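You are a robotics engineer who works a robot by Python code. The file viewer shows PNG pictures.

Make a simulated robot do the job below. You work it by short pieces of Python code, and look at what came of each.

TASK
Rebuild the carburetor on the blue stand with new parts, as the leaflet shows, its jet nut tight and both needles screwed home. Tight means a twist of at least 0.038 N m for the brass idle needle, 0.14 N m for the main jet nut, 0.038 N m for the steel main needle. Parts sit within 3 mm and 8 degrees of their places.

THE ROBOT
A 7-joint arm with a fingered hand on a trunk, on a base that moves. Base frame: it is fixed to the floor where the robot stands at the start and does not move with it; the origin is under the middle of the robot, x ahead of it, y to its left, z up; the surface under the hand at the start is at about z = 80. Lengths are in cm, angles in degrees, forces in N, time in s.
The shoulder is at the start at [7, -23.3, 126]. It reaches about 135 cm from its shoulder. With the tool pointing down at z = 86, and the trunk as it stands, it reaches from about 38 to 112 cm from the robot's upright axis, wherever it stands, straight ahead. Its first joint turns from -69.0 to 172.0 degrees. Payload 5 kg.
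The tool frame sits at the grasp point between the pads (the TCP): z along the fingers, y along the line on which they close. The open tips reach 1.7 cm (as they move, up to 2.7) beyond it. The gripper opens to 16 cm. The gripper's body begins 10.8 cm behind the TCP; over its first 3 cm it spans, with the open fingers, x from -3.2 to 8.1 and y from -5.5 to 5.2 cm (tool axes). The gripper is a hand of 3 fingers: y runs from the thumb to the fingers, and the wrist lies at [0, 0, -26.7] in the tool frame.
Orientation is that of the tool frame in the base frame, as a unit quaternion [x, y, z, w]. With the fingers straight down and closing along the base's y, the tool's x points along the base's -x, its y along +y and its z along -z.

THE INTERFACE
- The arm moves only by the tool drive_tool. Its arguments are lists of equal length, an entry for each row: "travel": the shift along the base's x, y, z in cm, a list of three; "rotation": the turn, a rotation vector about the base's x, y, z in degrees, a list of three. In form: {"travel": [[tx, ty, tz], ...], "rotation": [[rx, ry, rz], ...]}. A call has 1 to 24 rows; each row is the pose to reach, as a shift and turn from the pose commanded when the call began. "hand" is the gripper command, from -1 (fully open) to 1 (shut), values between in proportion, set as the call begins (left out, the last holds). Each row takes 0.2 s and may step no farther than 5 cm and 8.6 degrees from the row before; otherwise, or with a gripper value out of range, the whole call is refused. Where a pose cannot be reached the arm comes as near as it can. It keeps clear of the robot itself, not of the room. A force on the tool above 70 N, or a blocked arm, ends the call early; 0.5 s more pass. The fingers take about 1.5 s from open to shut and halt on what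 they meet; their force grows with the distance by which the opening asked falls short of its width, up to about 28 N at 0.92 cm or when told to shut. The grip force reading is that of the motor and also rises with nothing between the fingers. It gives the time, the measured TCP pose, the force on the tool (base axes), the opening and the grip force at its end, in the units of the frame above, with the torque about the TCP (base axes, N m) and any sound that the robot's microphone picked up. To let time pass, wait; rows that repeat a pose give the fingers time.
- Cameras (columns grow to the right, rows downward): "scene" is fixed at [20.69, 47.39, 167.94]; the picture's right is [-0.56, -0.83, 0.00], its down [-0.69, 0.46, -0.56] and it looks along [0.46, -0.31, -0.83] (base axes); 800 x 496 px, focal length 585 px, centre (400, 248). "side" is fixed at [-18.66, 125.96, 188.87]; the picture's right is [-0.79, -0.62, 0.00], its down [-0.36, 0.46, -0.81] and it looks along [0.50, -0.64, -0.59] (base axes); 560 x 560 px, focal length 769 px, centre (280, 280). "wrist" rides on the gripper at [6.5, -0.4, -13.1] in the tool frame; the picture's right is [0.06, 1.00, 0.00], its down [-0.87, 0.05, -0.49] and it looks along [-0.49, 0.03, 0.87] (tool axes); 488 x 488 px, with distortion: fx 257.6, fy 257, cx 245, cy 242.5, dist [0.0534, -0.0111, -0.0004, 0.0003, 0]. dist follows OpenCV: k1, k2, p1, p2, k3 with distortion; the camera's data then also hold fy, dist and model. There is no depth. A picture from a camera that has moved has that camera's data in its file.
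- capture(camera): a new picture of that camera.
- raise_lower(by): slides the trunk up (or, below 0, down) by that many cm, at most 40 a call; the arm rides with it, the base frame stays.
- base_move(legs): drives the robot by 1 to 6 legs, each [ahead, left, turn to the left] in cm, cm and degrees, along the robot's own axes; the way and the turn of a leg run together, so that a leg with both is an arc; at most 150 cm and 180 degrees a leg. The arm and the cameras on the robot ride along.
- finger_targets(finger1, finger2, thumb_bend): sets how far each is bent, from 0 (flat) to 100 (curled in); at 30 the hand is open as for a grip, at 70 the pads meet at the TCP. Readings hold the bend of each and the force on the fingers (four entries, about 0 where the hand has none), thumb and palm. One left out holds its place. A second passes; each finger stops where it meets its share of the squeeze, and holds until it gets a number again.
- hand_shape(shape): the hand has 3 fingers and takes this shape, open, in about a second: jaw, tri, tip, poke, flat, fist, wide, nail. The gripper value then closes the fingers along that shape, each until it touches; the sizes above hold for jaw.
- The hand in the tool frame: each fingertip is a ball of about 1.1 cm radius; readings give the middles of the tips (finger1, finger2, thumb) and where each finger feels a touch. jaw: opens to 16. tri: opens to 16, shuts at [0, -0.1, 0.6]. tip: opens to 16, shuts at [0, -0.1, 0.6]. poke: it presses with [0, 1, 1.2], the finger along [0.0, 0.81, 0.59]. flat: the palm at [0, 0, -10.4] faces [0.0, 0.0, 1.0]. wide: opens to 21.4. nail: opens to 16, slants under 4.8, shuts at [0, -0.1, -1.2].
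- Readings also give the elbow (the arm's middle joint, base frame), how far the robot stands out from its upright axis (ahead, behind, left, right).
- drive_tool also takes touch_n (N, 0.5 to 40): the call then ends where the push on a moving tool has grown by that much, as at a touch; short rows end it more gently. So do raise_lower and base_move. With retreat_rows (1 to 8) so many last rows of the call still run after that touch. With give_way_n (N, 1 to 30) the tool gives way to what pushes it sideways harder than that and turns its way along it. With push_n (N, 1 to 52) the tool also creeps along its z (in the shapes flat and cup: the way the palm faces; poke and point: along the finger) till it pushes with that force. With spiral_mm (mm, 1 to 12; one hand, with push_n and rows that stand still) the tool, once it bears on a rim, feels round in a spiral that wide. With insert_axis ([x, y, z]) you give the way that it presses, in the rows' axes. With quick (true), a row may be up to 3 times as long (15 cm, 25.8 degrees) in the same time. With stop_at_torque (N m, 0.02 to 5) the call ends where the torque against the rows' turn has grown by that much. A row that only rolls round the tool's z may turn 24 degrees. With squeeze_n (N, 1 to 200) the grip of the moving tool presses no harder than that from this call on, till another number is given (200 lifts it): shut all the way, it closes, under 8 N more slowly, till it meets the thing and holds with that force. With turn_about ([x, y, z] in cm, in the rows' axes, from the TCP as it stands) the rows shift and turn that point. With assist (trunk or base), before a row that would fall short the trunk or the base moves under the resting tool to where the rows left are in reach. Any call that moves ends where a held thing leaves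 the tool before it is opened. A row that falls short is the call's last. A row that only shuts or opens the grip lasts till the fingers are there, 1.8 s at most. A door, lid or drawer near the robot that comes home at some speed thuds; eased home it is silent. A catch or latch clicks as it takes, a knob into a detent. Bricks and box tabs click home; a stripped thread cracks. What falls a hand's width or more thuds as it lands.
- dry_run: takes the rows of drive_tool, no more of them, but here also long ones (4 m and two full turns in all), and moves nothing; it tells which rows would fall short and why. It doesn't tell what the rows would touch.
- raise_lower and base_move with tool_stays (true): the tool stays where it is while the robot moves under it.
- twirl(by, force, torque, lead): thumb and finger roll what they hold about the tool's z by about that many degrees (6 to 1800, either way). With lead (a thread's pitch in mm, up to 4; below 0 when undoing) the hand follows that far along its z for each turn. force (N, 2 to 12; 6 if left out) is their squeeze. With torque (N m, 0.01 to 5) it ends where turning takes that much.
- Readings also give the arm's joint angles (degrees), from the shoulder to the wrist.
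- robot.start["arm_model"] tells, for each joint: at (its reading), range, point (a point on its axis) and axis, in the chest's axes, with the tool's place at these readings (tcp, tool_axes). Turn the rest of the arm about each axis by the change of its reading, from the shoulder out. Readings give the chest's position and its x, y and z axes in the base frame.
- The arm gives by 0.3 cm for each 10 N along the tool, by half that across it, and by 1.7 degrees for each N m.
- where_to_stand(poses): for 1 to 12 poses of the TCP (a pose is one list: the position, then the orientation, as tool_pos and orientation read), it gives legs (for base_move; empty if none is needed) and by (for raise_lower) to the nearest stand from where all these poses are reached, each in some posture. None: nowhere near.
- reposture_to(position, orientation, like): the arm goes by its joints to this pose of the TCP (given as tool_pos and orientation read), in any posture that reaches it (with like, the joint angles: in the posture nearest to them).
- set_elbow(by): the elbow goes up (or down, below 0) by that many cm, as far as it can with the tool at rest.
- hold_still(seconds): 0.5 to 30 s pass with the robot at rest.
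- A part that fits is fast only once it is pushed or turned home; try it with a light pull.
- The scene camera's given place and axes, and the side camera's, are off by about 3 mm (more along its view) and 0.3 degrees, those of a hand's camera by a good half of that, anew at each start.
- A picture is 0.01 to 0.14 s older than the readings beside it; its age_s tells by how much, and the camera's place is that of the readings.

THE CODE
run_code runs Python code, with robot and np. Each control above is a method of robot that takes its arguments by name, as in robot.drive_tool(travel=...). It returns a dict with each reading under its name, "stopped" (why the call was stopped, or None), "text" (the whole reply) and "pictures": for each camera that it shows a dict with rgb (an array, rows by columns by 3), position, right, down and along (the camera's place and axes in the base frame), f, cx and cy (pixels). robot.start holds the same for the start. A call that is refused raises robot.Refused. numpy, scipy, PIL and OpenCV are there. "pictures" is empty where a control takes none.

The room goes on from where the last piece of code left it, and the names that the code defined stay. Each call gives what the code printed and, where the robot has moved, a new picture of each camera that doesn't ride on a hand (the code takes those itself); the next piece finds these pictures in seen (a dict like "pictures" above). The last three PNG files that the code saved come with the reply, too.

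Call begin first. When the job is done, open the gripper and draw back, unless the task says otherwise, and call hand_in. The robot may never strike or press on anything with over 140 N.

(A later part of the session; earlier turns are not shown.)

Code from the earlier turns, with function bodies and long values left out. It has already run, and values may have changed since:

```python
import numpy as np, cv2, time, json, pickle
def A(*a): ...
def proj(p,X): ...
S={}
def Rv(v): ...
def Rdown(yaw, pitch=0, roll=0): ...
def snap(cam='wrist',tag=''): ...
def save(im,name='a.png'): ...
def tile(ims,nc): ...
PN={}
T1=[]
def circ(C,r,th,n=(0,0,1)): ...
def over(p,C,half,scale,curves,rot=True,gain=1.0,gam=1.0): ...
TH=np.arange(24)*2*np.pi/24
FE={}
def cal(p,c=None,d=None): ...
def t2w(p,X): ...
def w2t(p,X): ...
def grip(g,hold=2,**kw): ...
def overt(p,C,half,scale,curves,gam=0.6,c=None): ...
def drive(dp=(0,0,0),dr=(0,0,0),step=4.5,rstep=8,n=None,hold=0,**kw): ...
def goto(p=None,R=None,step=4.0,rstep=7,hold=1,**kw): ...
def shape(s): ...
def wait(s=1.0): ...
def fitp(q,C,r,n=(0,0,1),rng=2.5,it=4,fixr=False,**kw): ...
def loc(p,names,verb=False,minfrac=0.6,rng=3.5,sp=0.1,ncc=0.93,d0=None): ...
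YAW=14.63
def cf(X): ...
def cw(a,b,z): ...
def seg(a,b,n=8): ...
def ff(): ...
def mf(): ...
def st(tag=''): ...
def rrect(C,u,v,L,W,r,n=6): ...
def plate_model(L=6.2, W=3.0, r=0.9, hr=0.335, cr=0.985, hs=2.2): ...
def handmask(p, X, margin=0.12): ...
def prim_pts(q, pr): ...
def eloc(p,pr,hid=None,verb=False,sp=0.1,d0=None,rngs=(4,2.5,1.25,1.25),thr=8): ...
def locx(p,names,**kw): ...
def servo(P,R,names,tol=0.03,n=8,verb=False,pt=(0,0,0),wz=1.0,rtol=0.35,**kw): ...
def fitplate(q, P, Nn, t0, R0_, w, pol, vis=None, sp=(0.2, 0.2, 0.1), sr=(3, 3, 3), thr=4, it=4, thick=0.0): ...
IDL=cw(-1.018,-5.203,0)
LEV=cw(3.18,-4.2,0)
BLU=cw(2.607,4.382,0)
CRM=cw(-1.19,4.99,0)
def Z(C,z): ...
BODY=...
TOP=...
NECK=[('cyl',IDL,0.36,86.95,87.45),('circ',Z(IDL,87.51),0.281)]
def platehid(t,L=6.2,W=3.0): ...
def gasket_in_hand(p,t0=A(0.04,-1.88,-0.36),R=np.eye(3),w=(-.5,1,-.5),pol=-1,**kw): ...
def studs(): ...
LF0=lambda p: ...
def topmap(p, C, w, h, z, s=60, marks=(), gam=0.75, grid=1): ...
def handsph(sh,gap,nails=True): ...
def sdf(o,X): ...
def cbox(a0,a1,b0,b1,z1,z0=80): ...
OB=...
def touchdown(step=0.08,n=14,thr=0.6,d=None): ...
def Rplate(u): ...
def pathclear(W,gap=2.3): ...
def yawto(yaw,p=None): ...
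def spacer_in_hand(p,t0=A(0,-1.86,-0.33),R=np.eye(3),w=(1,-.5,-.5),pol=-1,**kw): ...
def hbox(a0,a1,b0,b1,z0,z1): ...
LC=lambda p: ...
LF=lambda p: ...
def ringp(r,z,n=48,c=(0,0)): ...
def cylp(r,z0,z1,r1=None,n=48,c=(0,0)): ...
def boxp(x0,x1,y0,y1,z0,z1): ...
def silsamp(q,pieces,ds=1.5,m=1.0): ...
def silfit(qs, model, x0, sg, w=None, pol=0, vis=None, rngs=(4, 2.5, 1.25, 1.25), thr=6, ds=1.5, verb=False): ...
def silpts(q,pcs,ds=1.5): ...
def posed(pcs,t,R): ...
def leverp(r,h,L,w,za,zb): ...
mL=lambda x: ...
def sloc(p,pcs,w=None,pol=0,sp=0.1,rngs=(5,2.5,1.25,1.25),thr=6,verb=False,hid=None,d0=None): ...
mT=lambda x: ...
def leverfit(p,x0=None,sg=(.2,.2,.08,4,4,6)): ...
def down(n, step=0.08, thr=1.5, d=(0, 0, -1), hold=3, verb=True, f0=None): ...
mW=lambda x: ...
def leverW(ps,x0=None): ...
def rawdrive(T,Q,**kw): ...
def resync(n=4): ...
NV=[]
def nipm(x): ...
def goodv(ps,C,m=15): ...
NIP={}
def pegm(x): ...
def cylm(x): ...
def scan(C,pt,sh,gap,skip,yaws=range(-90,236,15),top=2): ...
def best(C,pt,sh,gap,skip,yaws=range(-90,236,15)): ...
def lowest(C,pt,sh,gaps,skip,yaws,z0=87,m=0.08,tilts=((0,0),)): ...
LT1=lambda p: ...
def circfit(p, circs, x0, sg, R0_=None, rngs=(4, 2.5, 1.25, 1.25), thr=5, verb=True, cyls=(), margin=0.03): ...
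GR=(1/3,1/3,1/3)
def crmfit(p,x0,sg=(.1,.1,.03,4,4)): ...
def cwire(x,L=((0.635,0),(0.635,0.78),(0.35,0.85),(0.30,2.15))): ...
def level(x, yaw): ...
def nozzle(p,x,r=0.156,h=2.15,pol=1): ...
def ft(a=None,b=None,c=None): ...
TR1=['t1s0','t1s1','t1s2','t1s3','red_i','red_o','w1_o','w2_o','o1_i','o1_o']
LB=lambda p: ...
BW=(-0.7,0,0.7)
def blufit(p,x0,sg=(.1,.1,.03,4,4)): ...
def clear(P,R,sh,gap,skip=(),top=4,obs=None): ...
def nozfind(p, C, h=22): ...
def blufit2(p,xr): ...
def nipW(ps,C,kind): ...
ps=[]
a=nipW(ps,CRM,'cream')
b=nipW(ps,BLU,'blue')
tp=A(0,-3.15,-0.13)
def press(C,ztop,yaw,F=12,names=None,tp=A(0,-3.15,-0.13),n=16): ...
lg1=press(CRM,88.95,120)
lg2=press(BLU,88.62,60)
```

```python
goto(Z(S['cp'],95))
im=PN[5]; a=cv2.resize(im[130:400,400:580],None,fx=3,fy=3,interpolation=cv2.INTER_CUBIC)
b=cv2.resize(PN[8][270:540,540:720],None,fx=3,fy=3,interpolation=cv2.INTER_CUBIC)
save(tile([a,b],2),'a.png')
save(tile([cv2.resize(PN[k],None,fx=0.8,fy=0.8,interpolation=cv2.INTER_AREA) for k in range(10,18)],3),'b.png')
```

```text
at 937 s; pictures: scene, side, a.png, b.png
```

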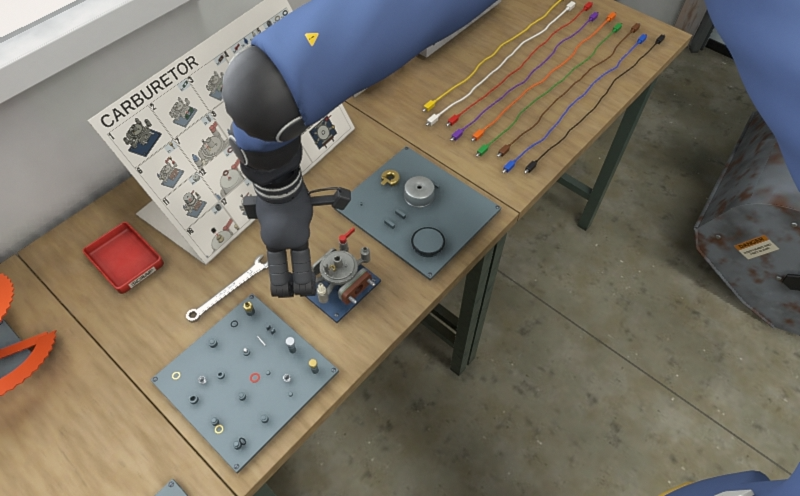

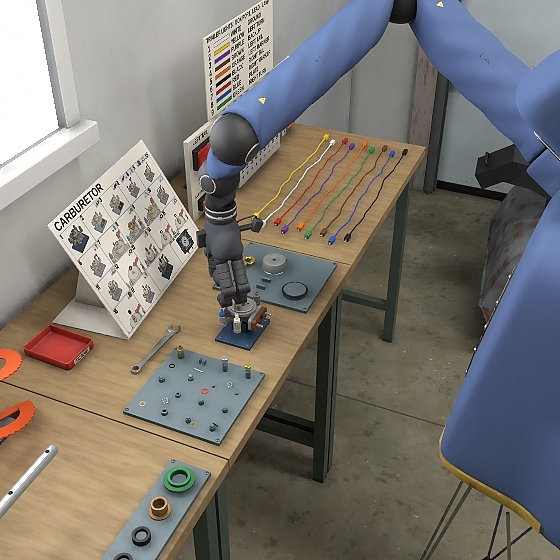

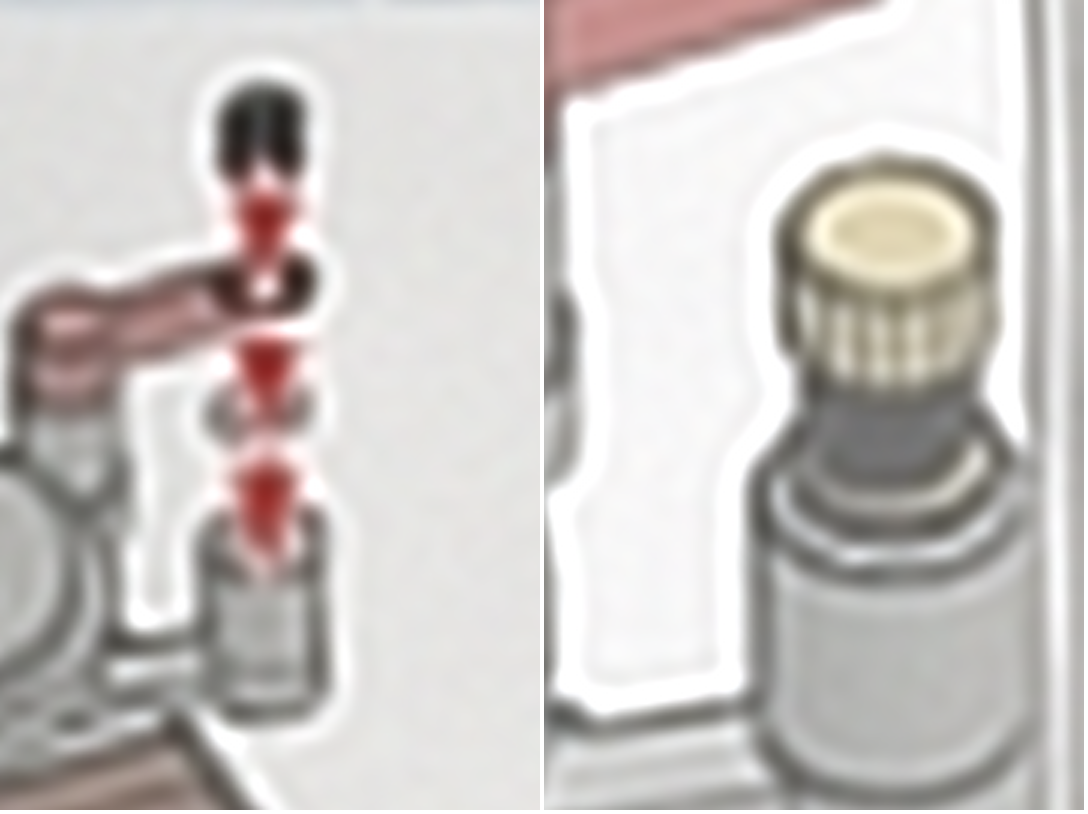

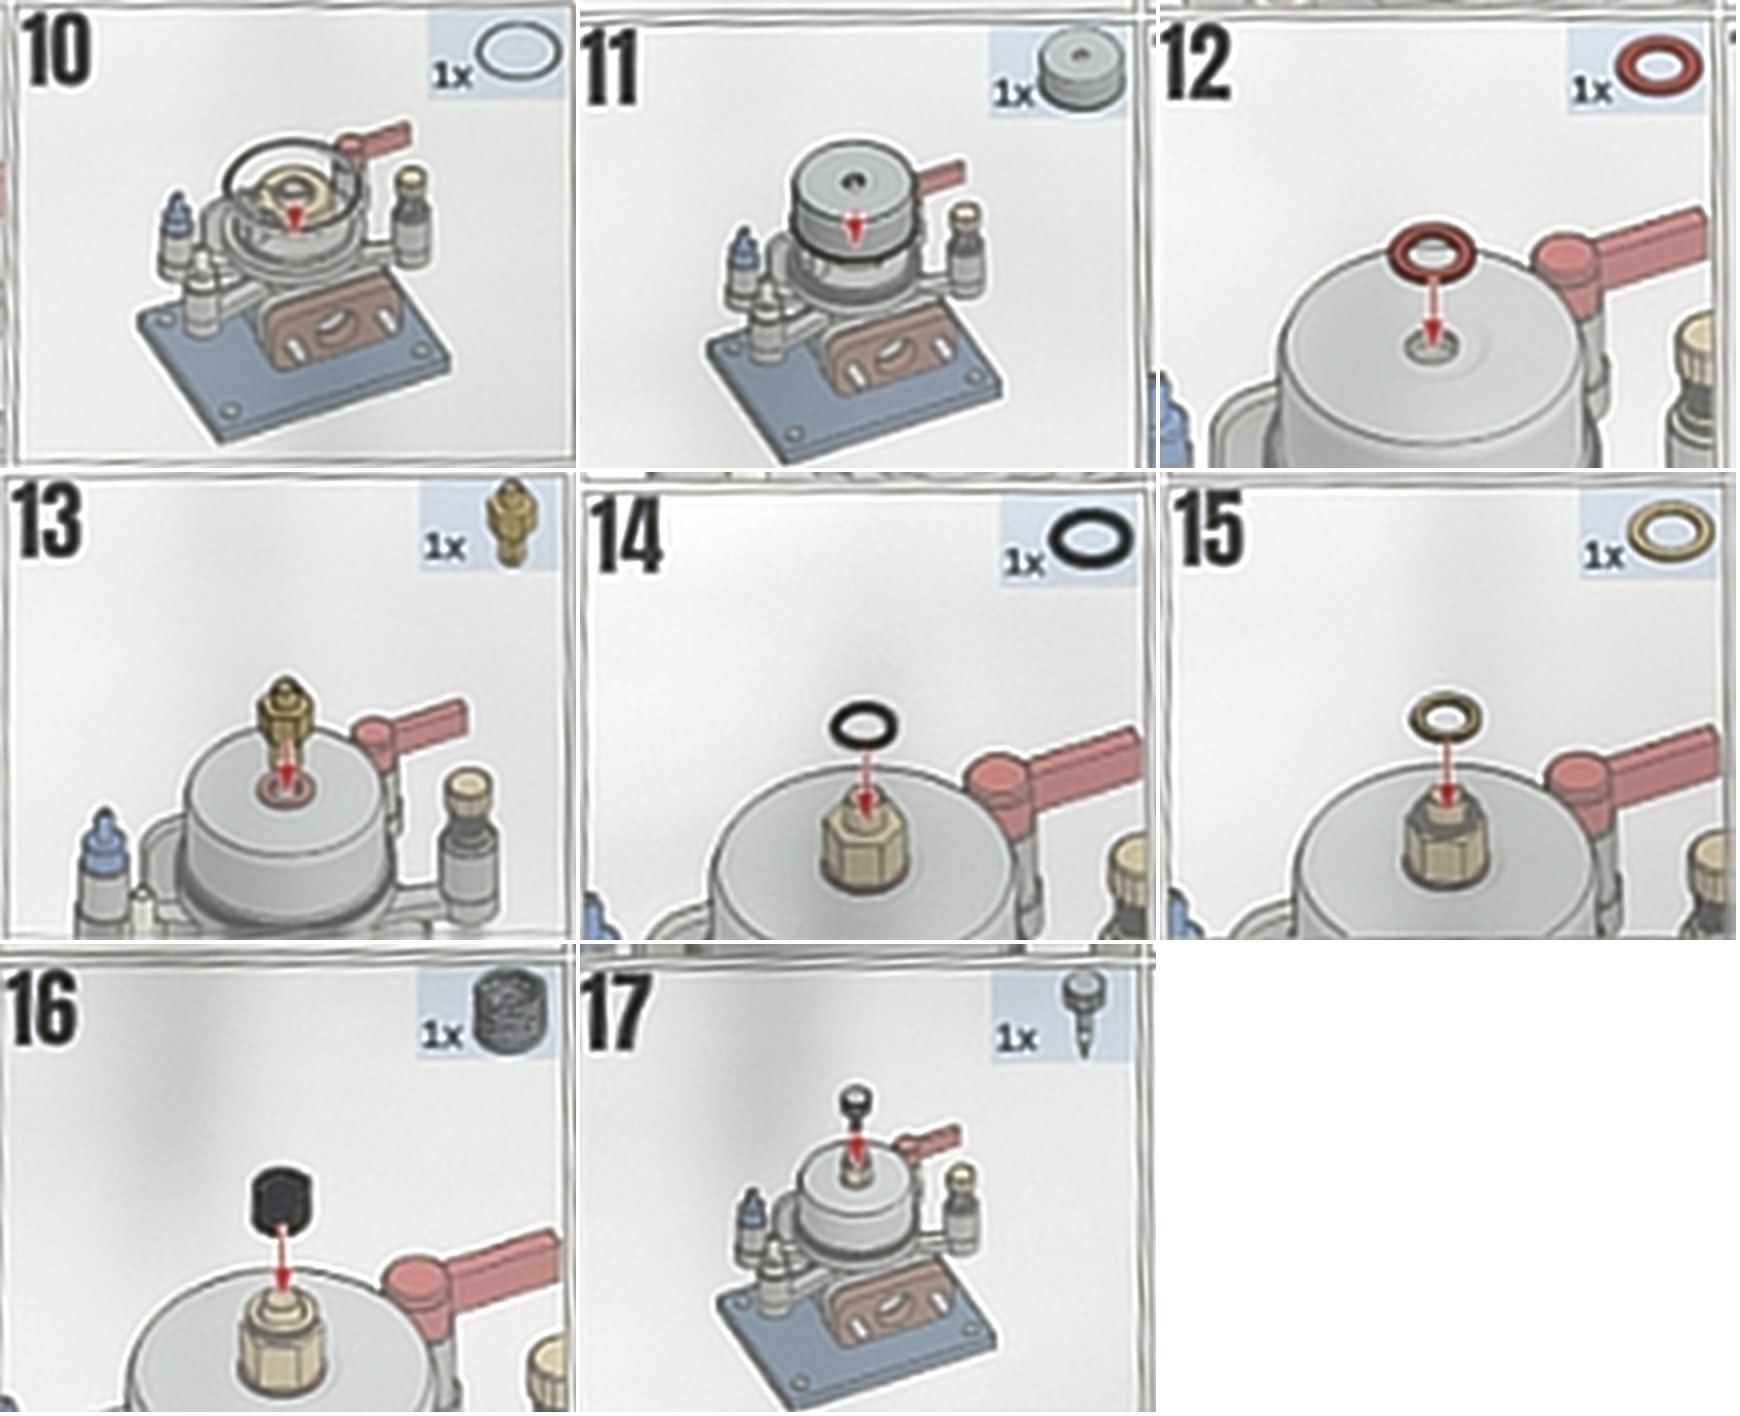

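```python
OB['hubC']=('cyl',LEV,0.6,87.83); OB['leverC']=cbox(3.18-0.21,3.18+0.21,-4.2-2.76,-4.2,87.78,86.95)
pr_=A(0.75,0,-0.28)
O1=FE['o1_o']['x'][:3]; W1=FE['w1_o']['x'][:3]; W2=FE['w2_o']['x'][:3]; print(cf(O1),cf(W1),cf(W2))
print('o1',best(Z(O1,80.98),pr_,'nail',1.5,('tray1','bench')))
print('w1',best(Z(W1,80.98),pr_,'nail',1.5,('tray1','bench')))
print('idle',lowest(IDL,pr_,'nail',(0.4,1.3),('pIDL','nIDL'),range(-95,236,10),z0=86.9))
# close looks at rings
ims=[]
for C in(O1,W1,W2,cw(-8,28.7,81.4)):
    ps=goodv(NV+list(T1),C); ps=sorted(ps,key=lambda p:-np.linalg.norm(proj(cal(p),C+A(.5,0,0))-proj(cal(p),C-A(.5,0,0)))*np.linalg.norm(proj(cal(p),C+A(0,.5,0))-proj(cal(p),C-A(0,.5,0))))[:5]
    for p in ps:
        D=np.linalg.norm(cal(p)['position']-C); h=1.5*257/D*1.15; ims.append(over(p,C,h,120/h,[],gam=0.8))
save(tile(ims,5))
```

```text
[ 8.137 16.989 80.972] [ 7.977 28.834 80.924] [-3.723 29.696 80.921]
o1 -90:-0.21nut -75:0.53nut -60:0.27cradle -45:-0.08nut -30:-0.65nut -15:-1.35nut 0:-1.72nut 15:-0.88nut 30:-0.13p1 45:-0.64p1 60:-0.68p1 75:-0.10p1 90:0.45p1 105:0.10fn 120:0.05fn 135:0.08nut 150:-0.49nut 165:-1.21nut 180:-1.49nut 195:-0.71nut 210:-0.68nut 225:-1.42nut
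w1 -90:-0.14cH -75:-0.04sp1 -60:-0.50sp1 -45:-0.36sp1 -30:0.40sp1 -15:1.39sp1 0:0.93p1 15:1.07p1 30:1.87p1 45:1.93cH 60:1.09cH 75:0.28cH 90:0.04cH 105:0.13sp1 120:-0.34sp1 135:-0.23sp1 150:-0.13sp1 165:-0.50sp1 180:-0.44sp1 195:0.11sp1 210:0.64sp1 225:0.90p1
idle -95:87.30leverC0 -85:87.35hubC0 -75:87.45hubC0 -65:87.40leverC1 -55:87.50leverC1 -45:87.55leverC1 -35:87.60hubC1 -25:87.95tube0 -15:88.80tube0 -5:88.90tube0 5:88.70tube0 15:88.55tube1 25:89.00tube1 35:89.05tube1 45:88.95tube1 55:87.65deck1 65:87.70deck1 75:87.70deck1 85:87.70deck1 95:87.60deck1 105:87.60hubC2 115:87.55hubC2 125:87.25hubC2 135:87.25rim2 145:87.40deck2 155:88.50tube2 165:89.00tube2 175:89.10tube2 185:88.95tube2 195:88.10tube2 205:87.10deck2 215:86.90rim2 225:86.90flange2 235:86.90leverC0
at 937 s; pictures: a.png
```

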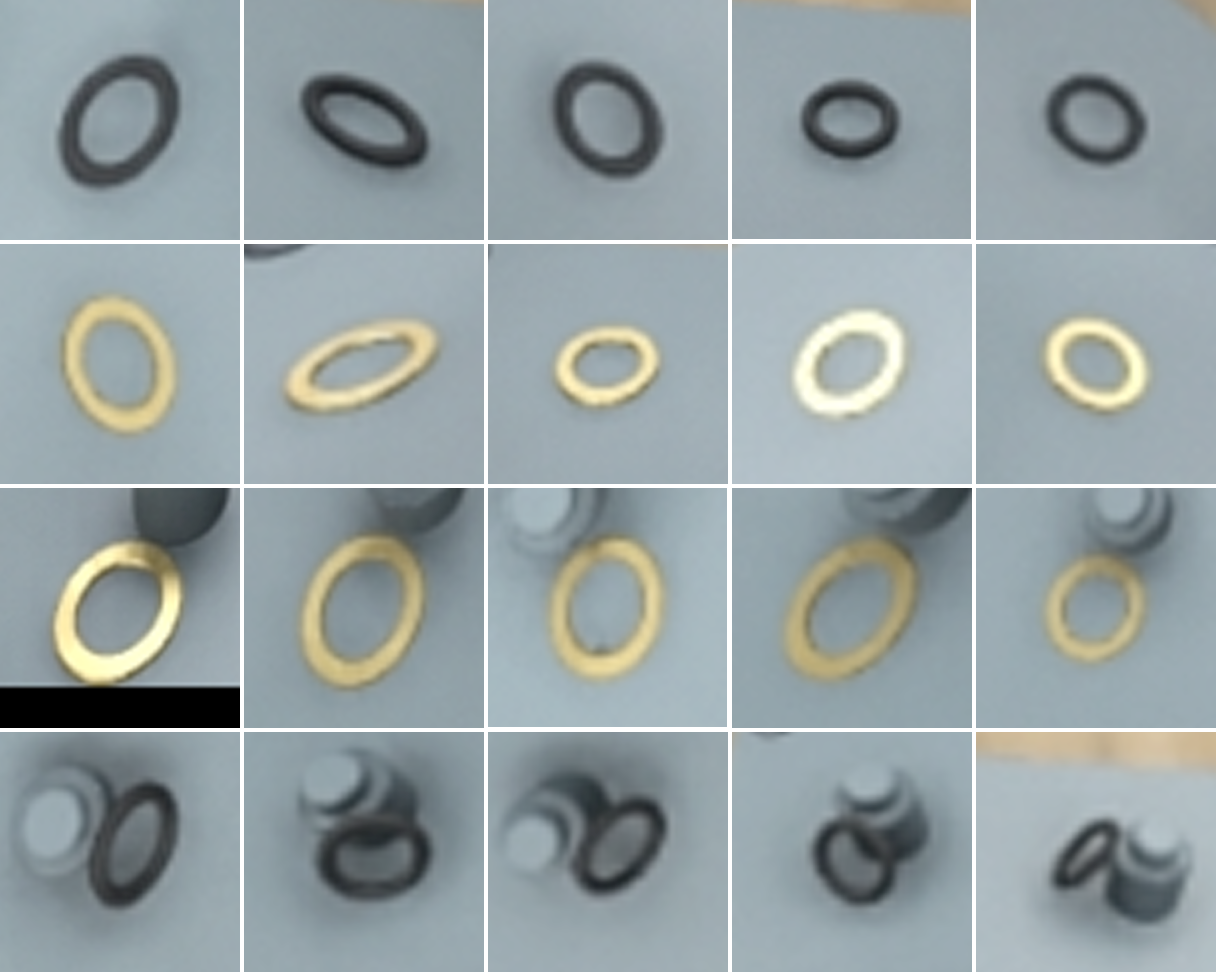

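```python
grip(1.5); Rg=Rdown(90); pr_=A(0.77,-0.03,-0.28); O1=Z(O1,80.98)
goto(Z(O1,92)-Rg@pr_,Rg); goto(Z(O1,85)-Rg@pr_,Rg)
LT=lambda p:loc(p,TR1,minfrac=0.7)
p=servo(Z(O1,83.6),Rg,LT,pt=pr_,tol=0.05,wz=0.5)
drive((0,0,-2.0),step=0.6,hold=1); st()
p=servo(Z(O1,81.35),Rg,LT,pt=pr_,tol=0.035,wz=0.5,verb=True); st(); pa=p
save(over(p,O1,80,5,[circ(O1,0.626,TH)],gam=0.7))
```

```text
servo end [-0.036 -0.022  0.002] [-0.015  0.104  0.239] it 1 n 5
 z 81.33 gap 1.47 gf 0.0 ff [0.0, 0.1, 0.0, 0.0, 0.1, 0.0] F [0.2, 0.7, -0.8] T [0.04, -0.03, -0.05] tips [[1.55, 1.83, -1.17], [-1.53, 1.82, -1.22], [-0.05, -2.0, -1.35]]  
 servo [-0.014 -0.032 -0.132] [-0.024  0.129  0.213] 5
 servo [-0.015  0.071 -0.126] [ 0.428 -0.165 -0.274] 5
 servo [0.044 0.026 0.015] [-0.062  0.073 -0.279] 5
 servo [ 0.038 -0.002 -0.021] [-0.084  0.091  0.237] 5
 servo [ 0.038 -0.005 -0.027] [-0.078  0.099  0.227] 5
 servo [ 0.016 -0.008 -0.011] [-0.116 -0.021 -0.293] 5
servo end [ 0.016 -0.008 -0.011] [-0.116 -0.021 -0.293] it 5 n 5
 z 81.15 gap 1.47 gf 0.1 ff [0.0, 0.0, 0.0, 0.0, 0.0, 0.1] F [0.3, -0.8, -0.2] T [-0.01, -0.01, 0.01] tips [[1.55, 1.83, -1.17], [-1.53, 1.82, -1.22], [-0.05, -2.0, -1.35]]
at 946 s; pictures: scene, side, a.png
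```

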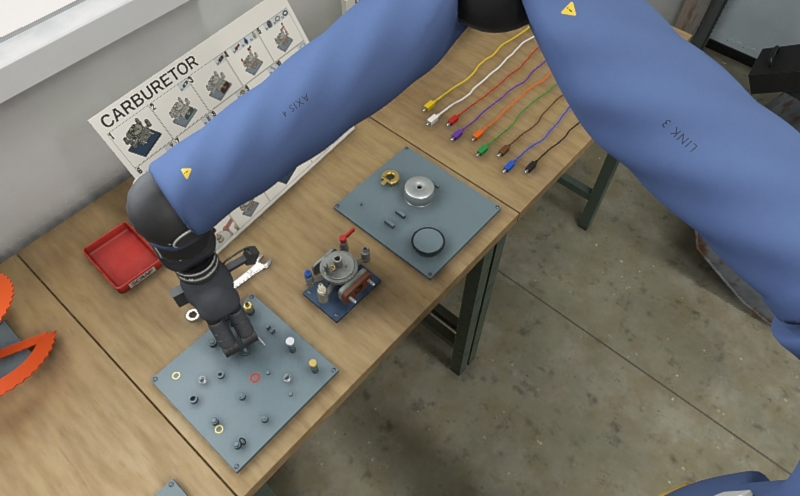

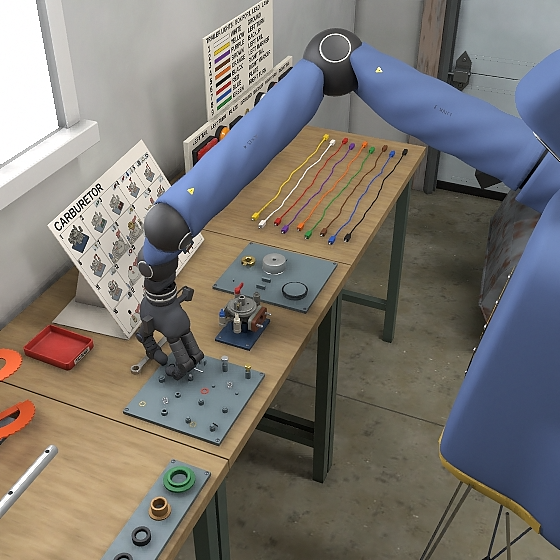

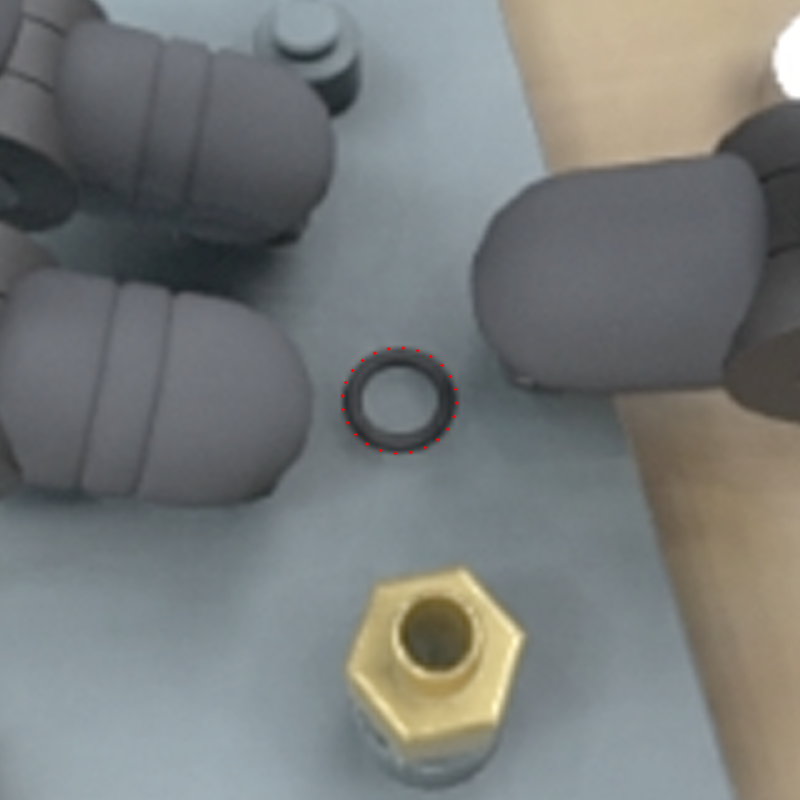

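```python
r=touchdown(0.08,9,0.5); st('td'); p1=snap(); LT(p1); print(w2t(p1,O1))
r=drive(hold=4,push_n=3); st('push')
r=drive(hand=1.0,hold=7,squeeze_n=4,push_n=3); st('shut'); p2=snap()
save(tile([overt(p,A(0.75,0,-0.3),45,6.5,[],gam=0.6) for p in(p1,p2)],2))
```

```text
td z 80.75 gap 1.48 gf 0.1 ff [0.1, 0.0, 0.1, 0.0, 0.6, 0.0] F [-0.8, -0.4, 1.5] T [-0.01, -0.02, -0.03] tips [[1.55, 1.83, -1.17], [-1.53, 1.82, -1.22], [0.02, -1.93, -1.29]]  {'touch': [None, None, [-0.04, -1.94, -0.1]]}
[ 0.824  0.015 -0.284]
push z 80.73 gap 1.49 gf 0.1 ff [0.5, 0.8, 0.0, 0.0, 1.5, 0.0] F [0.03, -0.32, 2.53] T [0.02, -0.03, 0.04] tips [[1.55, 1.83, -1.17], [-1.53, 1.82, -1.22], [0.02, -1.93, -1.29]]  {'touch': [[1.48, 1.75, -0.22], [-1.53, 1.87, -0.09], [0.02, -1.97, -0.07]]}
shut z 80.76 gap 0.28 gf 4.4 ff [5.6, 0.0, 0.0, 0.1, 3.8, 0.0] F [-0.52, -0.14, 3.41] T [-0.04, 0.02, 0.04] tips [[1.51, 1.29, -1.1], [-1.48, 0.9, -1.33], [0.05, -1.39, -1.32]]  {'touch': [[1.1, 0.91, -0.18], None, [0.59, -0.79, -0.23]]}
at 952 s; pictures: scene, side, a.png
```

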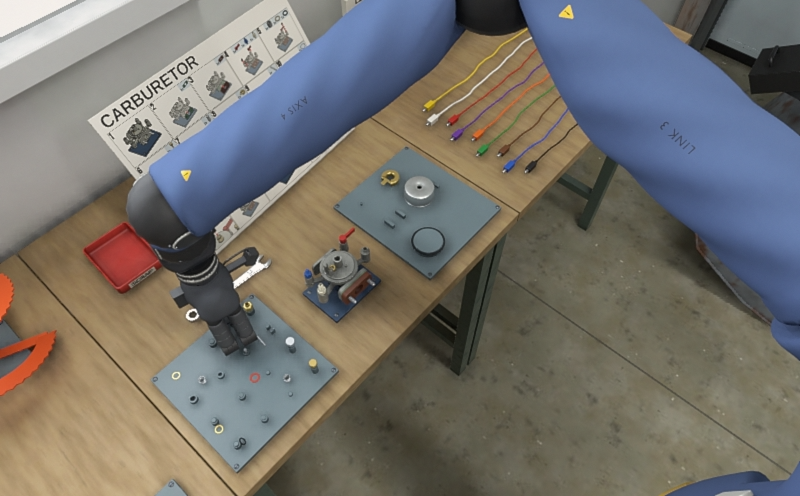

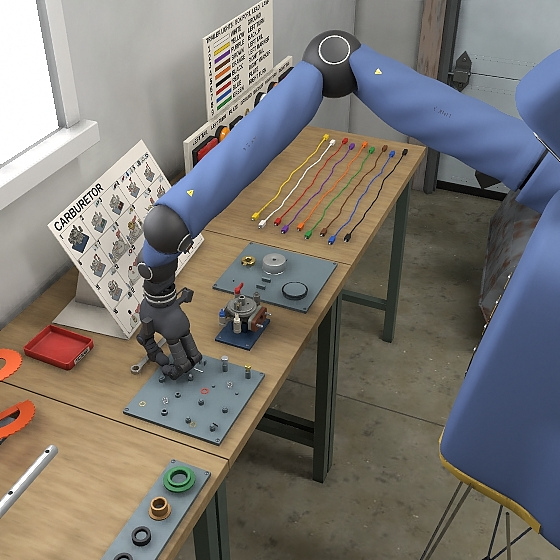

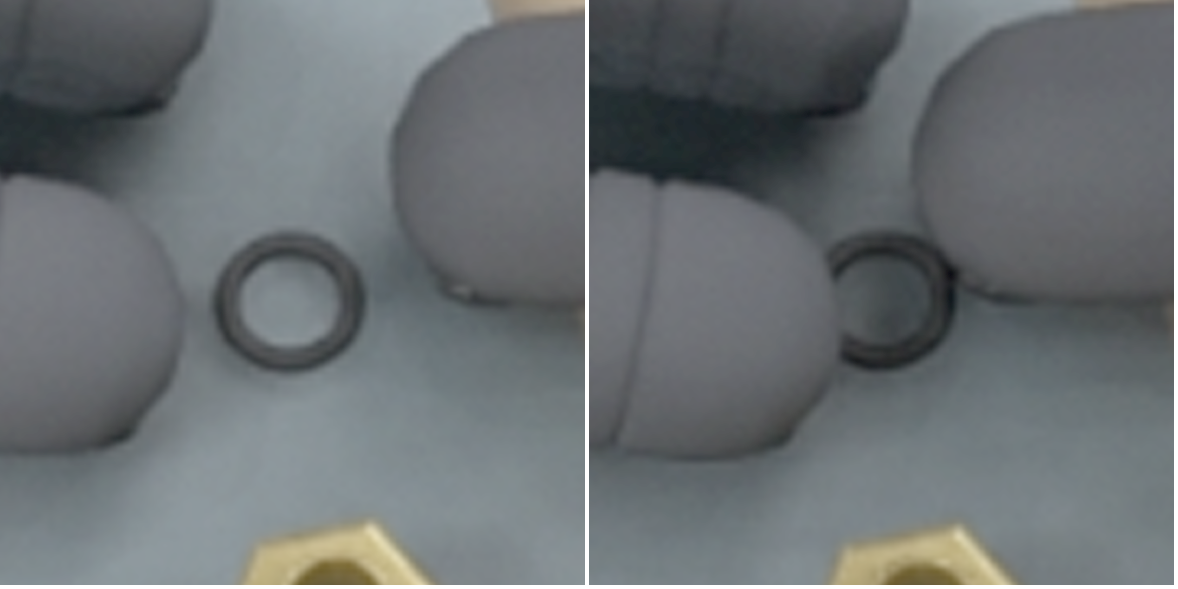

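```python
OR_=[(0.403,0,'all',dict(w=GR,pol=-1,rng=2.0)),(0.626,0,'all',dict(w=GR,pol=1,rng=2.0))]
def ringfit(p,x0,C=OR_,sg=(.1,.1,.04,10,10),**kw): return circfit(p,C,x0,sg,rngs=(2.5,1.5,1.25),**kw)
x1,i1=ringfit(p1,A(0.82,0.015,-0.27,0,0)); x2,i2=ringfit(p2,A(0.82,0.0,-0.27,0,0))
drive((0,0,1.6),step=0.5,hold=2); st('up'); p3=snap(); x3,i3=ringfit(p3,x2)
wait(2); st('w'); p4=snap(); x4,i4=ringfit(p4,x3)
save(tile([overt(p,A(0.75,0,-0.3),28,7,[i['X']],gam=0.6) for p,i in((p2,i2),(p3,i3),(p4,i4))],3))
```

```text
circfit [ 0.826  0.012 -0.282  0.191 -1.476] sd [0.015 0.003 0.035 1.34  0.974] n 61 inl 61
circfit [ 0.8   -0.006 -0.264  1.471 -1.242] sd [0.017 0.004 0.038 1.809 1.039] n 45 inl 42
up z 82.28 gap 0.25 gf 4.2 ff [2.5, 0.0, 0.0, 0.0, 2.5, 0.0] F [-0.07, 0.14, 0.16] T [0.0, 0.0, 0.01] tips [[1.51, 1.29, -1.1], [-1.48, 0.9, -1.33], [0.05, -1.39, -1.32]]  {'touch': [[0.9, 0.55, -0.23], None, [0.72, -0.55, -0.26]]}
circfit [ 0.806  0.016 -0.256  1.468 -0.655] sd [0.017 0.004 0.038 1.654 0.968] n 45 inl 44
w z 82.26 gap 0.25 gf 4.2 ff [2.5, 0.1, 0.1, 0.0, 2.5, 0.0] F [-0.07, 0.2, -0.13] T [0.01, -0.01, 0.02] tips [[1.51, 1.29, -1.1], [-1.48, 0.9, -1.33], [0.05, -1.39, -1.32]]  {'touch': [[0.87, 0.53, -0.26], None, [0.65, -0.59, -0.23]]}
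circfit [ 0.803  0.016 -0.248  1.204 -0.745] sd [0.017 0.004 0.038 1.675 0.968] n 45 inl 45
at 955 s; pictures: scene, side, a.png
```

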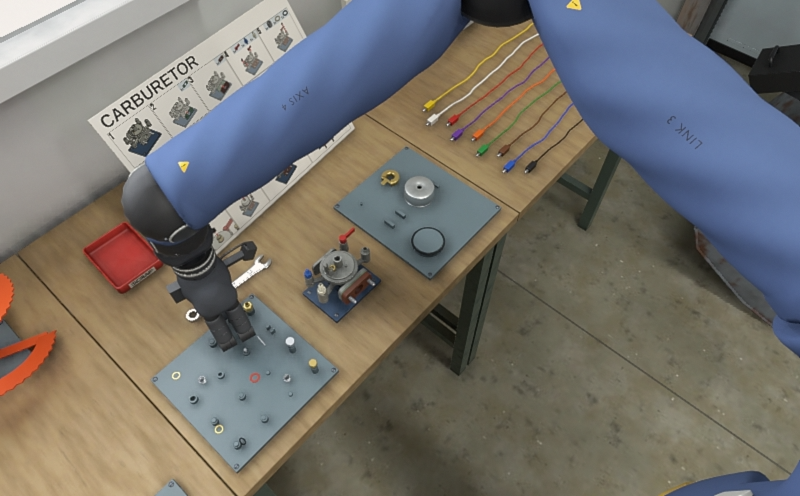

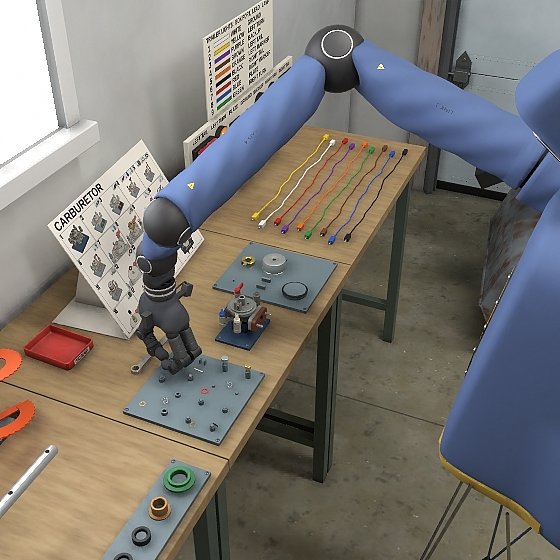

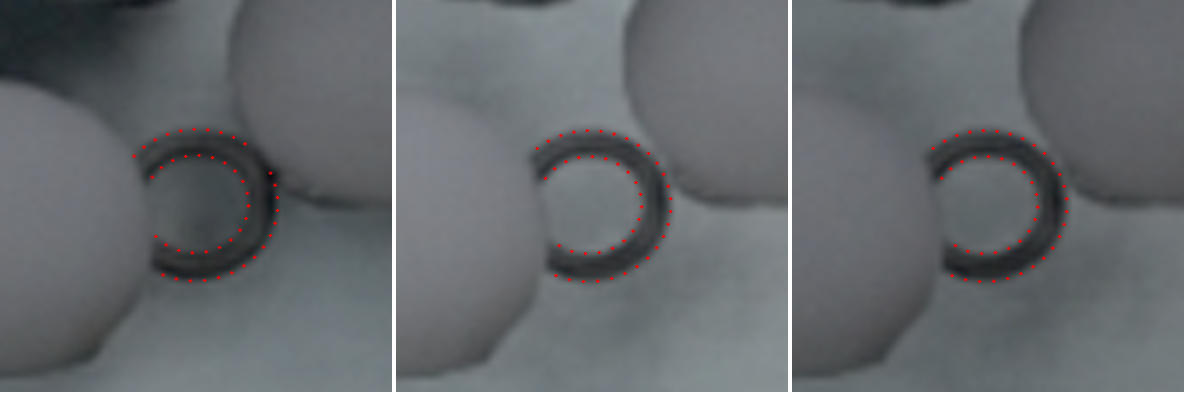

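```python
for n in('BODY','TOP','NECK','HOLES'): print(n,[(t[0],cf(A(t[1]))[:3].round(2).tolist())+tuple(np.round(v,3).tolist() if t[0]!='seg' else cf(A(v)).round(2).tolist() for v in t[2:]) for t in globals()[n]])
xh=A(0.80,0.016,-0.265,0,0); Rl=Rdown(222)
print([clear(Z(IDL,z)-Rl@xh[:3],Rl,'nail',g,top=3,skip=('pIDL','nIDL')) for z in(87.3,86.95) for g in(0.3,1.3)])
goto(Z(S['cp'],93.5)); yawto(222,Z(IDL,93.5)-Rl@xh[:3]); st(); print(S['r']['joint angles'])
goto(Z(IDL,90)-Rl@xh[:3],Rl,step=1.5); p=snap(); LC(p); x5,i5=ringfit(p,x4)
save(over(p,Z(IDL,87.5),130,3.5,[p['eX'],t2w(p,i5['X'])],gam=0.8))
```

```text
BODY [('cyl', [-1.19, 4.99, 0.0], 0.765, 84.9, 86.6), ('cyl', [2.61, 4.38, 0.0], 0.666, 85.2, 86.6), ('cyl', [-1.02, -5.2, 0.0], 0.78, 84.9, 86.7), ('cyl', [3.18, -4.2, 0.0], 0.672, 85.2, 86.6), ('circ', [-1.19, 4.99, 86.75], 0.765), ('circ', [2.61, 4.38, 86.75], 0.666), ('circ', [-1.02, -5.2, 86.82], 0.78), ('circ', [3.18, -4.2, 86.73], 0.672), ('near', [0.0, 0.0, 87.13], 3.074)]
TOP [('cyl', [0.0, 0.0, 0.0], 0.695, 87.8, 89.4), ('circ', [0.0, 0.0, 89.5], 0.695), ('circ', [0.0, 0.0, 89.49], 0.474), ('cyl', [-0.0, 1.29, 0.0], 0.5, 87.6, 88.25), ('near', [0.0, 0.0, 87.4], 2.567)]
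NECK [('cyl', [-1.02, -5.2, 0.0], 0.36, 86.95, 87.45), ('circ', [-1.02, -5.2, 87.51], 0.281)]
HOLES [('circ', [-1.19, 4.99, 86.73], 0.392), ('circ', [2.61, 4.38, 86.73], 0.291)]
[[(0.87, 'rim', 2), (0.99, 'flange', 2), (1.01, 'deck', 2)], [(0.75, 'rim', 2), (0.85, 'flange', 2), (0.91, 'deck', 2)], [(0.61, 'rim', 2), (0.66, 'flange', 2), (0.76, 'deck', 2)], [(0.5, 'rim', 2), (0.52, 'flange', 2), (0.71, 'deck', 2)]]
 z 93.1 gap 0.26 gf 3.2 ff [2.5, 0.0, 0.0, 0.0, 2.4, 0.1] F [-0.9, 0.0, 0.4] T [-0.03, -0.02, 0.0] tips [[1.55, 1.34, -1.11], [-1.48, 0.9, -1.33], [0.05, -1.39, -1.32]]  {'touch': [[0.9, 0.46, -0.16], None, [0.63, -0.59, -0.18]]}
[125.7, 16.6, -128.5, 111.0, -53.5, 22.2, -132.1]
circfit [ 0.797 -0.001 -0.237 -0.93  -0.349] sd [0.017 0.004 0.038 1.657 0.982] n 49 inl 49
at 963 s; pictures: scene, side, a.png
```

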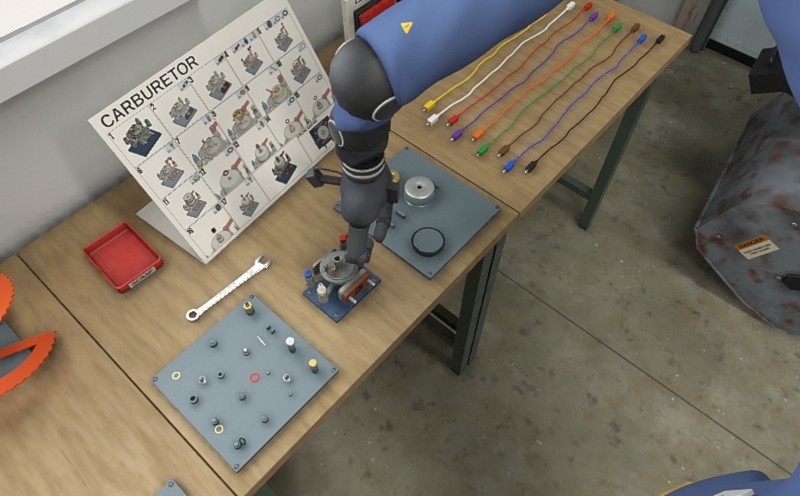

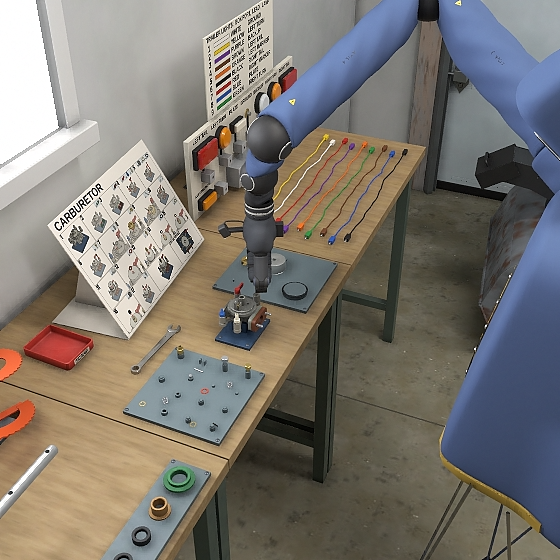

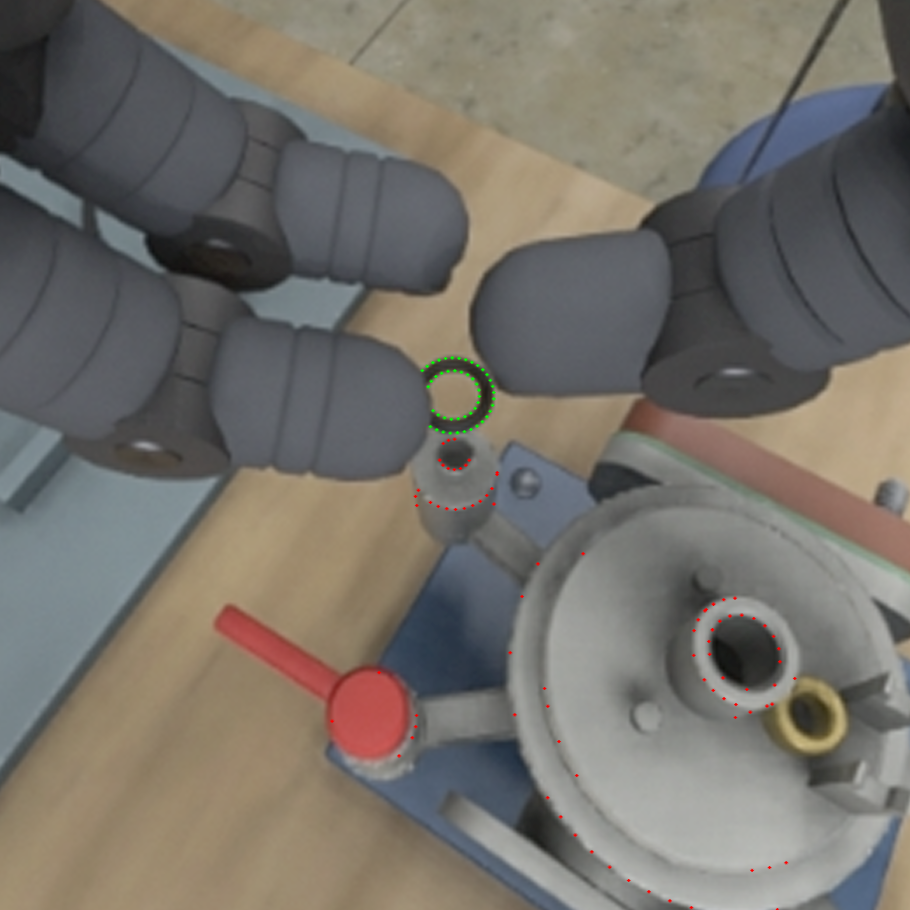

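```python
BODY=[t for t in BODY if not(t[0]=='circ' and np.linalg.norm((A(t[1])-LEV)[:2])<0.1)]
for i,t in enumerate(BODY):
    if t[0]=='circ' and t[1][2]<86.8: BODY[i]=('near',)+tuple(t[1:])
HOLES=[('circ',Z(CRM+A(0.02,0,0),88.93),0.156),('circ',Z(LEV,87.82),0.6)]
LC=lambda p,**k: eloc(p,BODY+TOP+NECK+HOLES,**k)
def LI(p):
    # the carburetor's edges, then the neck's bore for the last tenths
    m=LC(p); y,g=fitp(cal(p),Z(IDL,87.51),0.281,pol=1)
    p['neck']=None if y is None else (np.round(y[:2]-IDL[:2],3),round(y[3],3),g); return m
xh=A(0.795,0.0,-0.25,0,0)
goto(Z(IDL,88.4)-Rl@xh[:3],Rl,step=0.8)
p=servo(Z(IDL,87.85),Rl,LI,pt=xh[:3],tol=0.025,wz=0.4,verb=True); print(p['neck']); x5,i5=ringfit(p,xh); pa=p
save(over(p,Z(IDL,87.5),40,9,[circ(Z(IDL,87.51),0.281,TH),t2w(p,i5['X'])],gam=0.7))
```

```text
servo [ 0.071  0.035 -0.455] [-0.09   0.253  0.389] 13
 servo [-0.039  0.05   0.025] [ 0.18  -0.139 -0.213] 14
 servo [ 0.037 -0.014  0.005] [-0.264  0.163 -0.09 ] 12
 servo [-0.012  0.027  0.002] [ 0.122 -0.212 -0.224] 13
 servo [-0.073 -0.005  0.01 ] [ 0.068 -0.155  0.432] 13
 servo [ 0.01  -0.017 -0.024] [-0.085  0.283 -0.187] 13
servo end [ 0.01  -0.017 -0.024] [-0.085  0.283 -0.187] it 5 n 13
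(array([0.008, 0.025]), np.float64(0.319), np.float64(0.71875))
circfit [ 0.798 -0.006 -0.239  0.081 -1.523] sd [0.017 0.004 0.038 1.847 1.094] n 44 inl 42
at 967 s; pictures: scene, side, a.png
```

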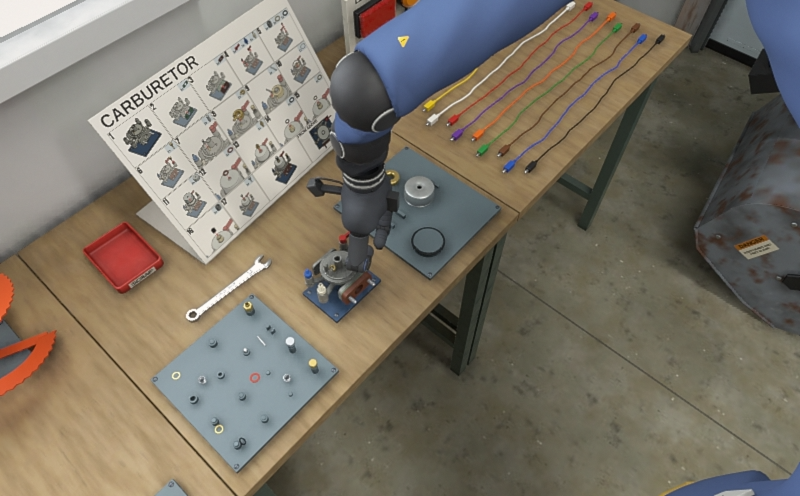

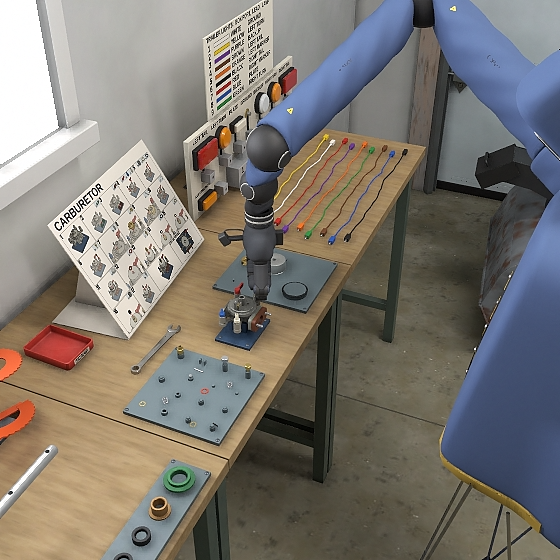

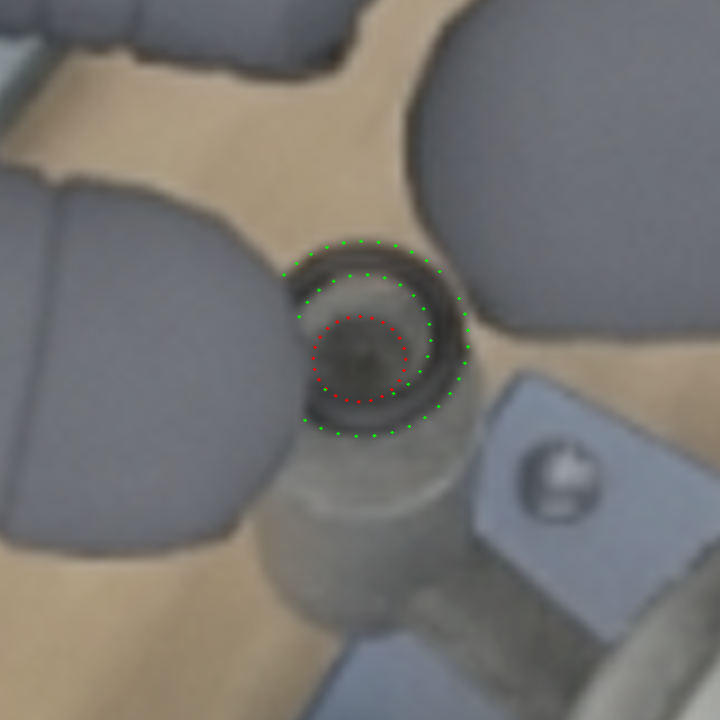

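```python
src='''
def guided(C,zend,pt,L,step=0.1,chk=None,gain=0.6,n=16,fmax=1.2,R=None):
    # go down to zend, holding the tool point pt over C by the hand camera
    f0=A([ff()[k] for k in(0,1,4)]); log=[]
    for i in range(n):
        p=snap(); L(p); X=t2w(p,pt); e=(A(C)-X)*A(1,1,0); f=A([ff()[k] for k in(0,1,4)]); c=chk(p) if chk else None; log.append(p)
        print('z %.2f'%X[2],'e',e[:2].round(3),'ff',f,'F',mf(),'' if c is None else c[1],S['r'].get('sound') or '')
        if X[2]<zend+0.03 or (c is not None and c[0]) or abs(f-f0).max()>fmax: break
        drive(e*gain*(np.linalg.norm(e)>0.015)+A(0,0,-min(step,max(0.05,X[2]-zend))),hold=2)
    return log
'''
open('lib19.py','w').write(src); exec(src)
def chkO(p):
    x,i=ringfit(p,xh,verb=False); p['fit']=i; return (np.linalg.norm(x[3:])>12 or np.linalg.norm((x-xh)[:2])>0.08, x.round(2))
lg=guided(IDL,87.0,xh[:3],LC,0.11,chkO)
save(tile([over(p,Z(IDL,87.3),30,5,[t2w(p,p['fit']['X'])],gam=0.7) for p in lg[-8:]],4))
```

```text
z 87.88 e [ 0.011 -0.016] ff [2.3 0.  2.4] F [0.1, 0.3, 0.1] [ 0.8  -0.01 -0.24  0.24 -1.53] 
z 87.83 e [0.005 0.028] ff [2.3 0.  2.5] F [-0.53, -0.26, 0.24] [ 0.8  -0.   -0.24 -0.91 -1.  ] 
z 87.69 e [-0.004 -0.031] ff [2.4 0.1 2.4] F [-0.38, -0.17, -0.17] [ 0.8  -0.01 -0.24 -1.56 -0.1 ] 
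z 87.53 e [-0.013  0.002] ff [2.5 0.2 2.4] F [-0.12, -0.18, -0.03] [ 0.8  -0.   -0.24 -1.14 -0.37] 
z 87.53 e [-0.022  0.035] ff [2.3 0.1 2.3] F [-0.57, -0.43, -0.33] [ 0.8  -0.   -0.24 -0.98 -0.31] 
z 87.37 e [0.029 0.035] ff [2.6 0.  2.6] F [-0.15, 0.77, -0.37] [ 0.8   0.   -0.24 -0.6  -0.26] 
z 87.23 e [-0.037 -0.01 ] ff [2.5 0.  2.5] F [0.05, 0.01, -0.35] [ 0.79 -0.01 -0.25  1.34 -2.77] 
z 87.09 e [ 0.035 -0.034] ff [2.5 0.  2.6] F [0.19, -0.14, -0.16] [ 0.78 -0.   -0.25 -0.18 -5.59] 
z 87.08 e [0.016 0.002] ff [2.5 0.  2.6] F [-0.15, 0.44, 0.19] [ 0.79  0.   -0.25 -4.87 -3.36] 
z 87.04 e [0.009 0.025] ff [3.7 0.  3.8] F [-0.12, 0.08, 2.27] [ 0.78  0.01 -0.25 -2.63 -5.54]
at 973 s; pictures: scene, side, a.png
```

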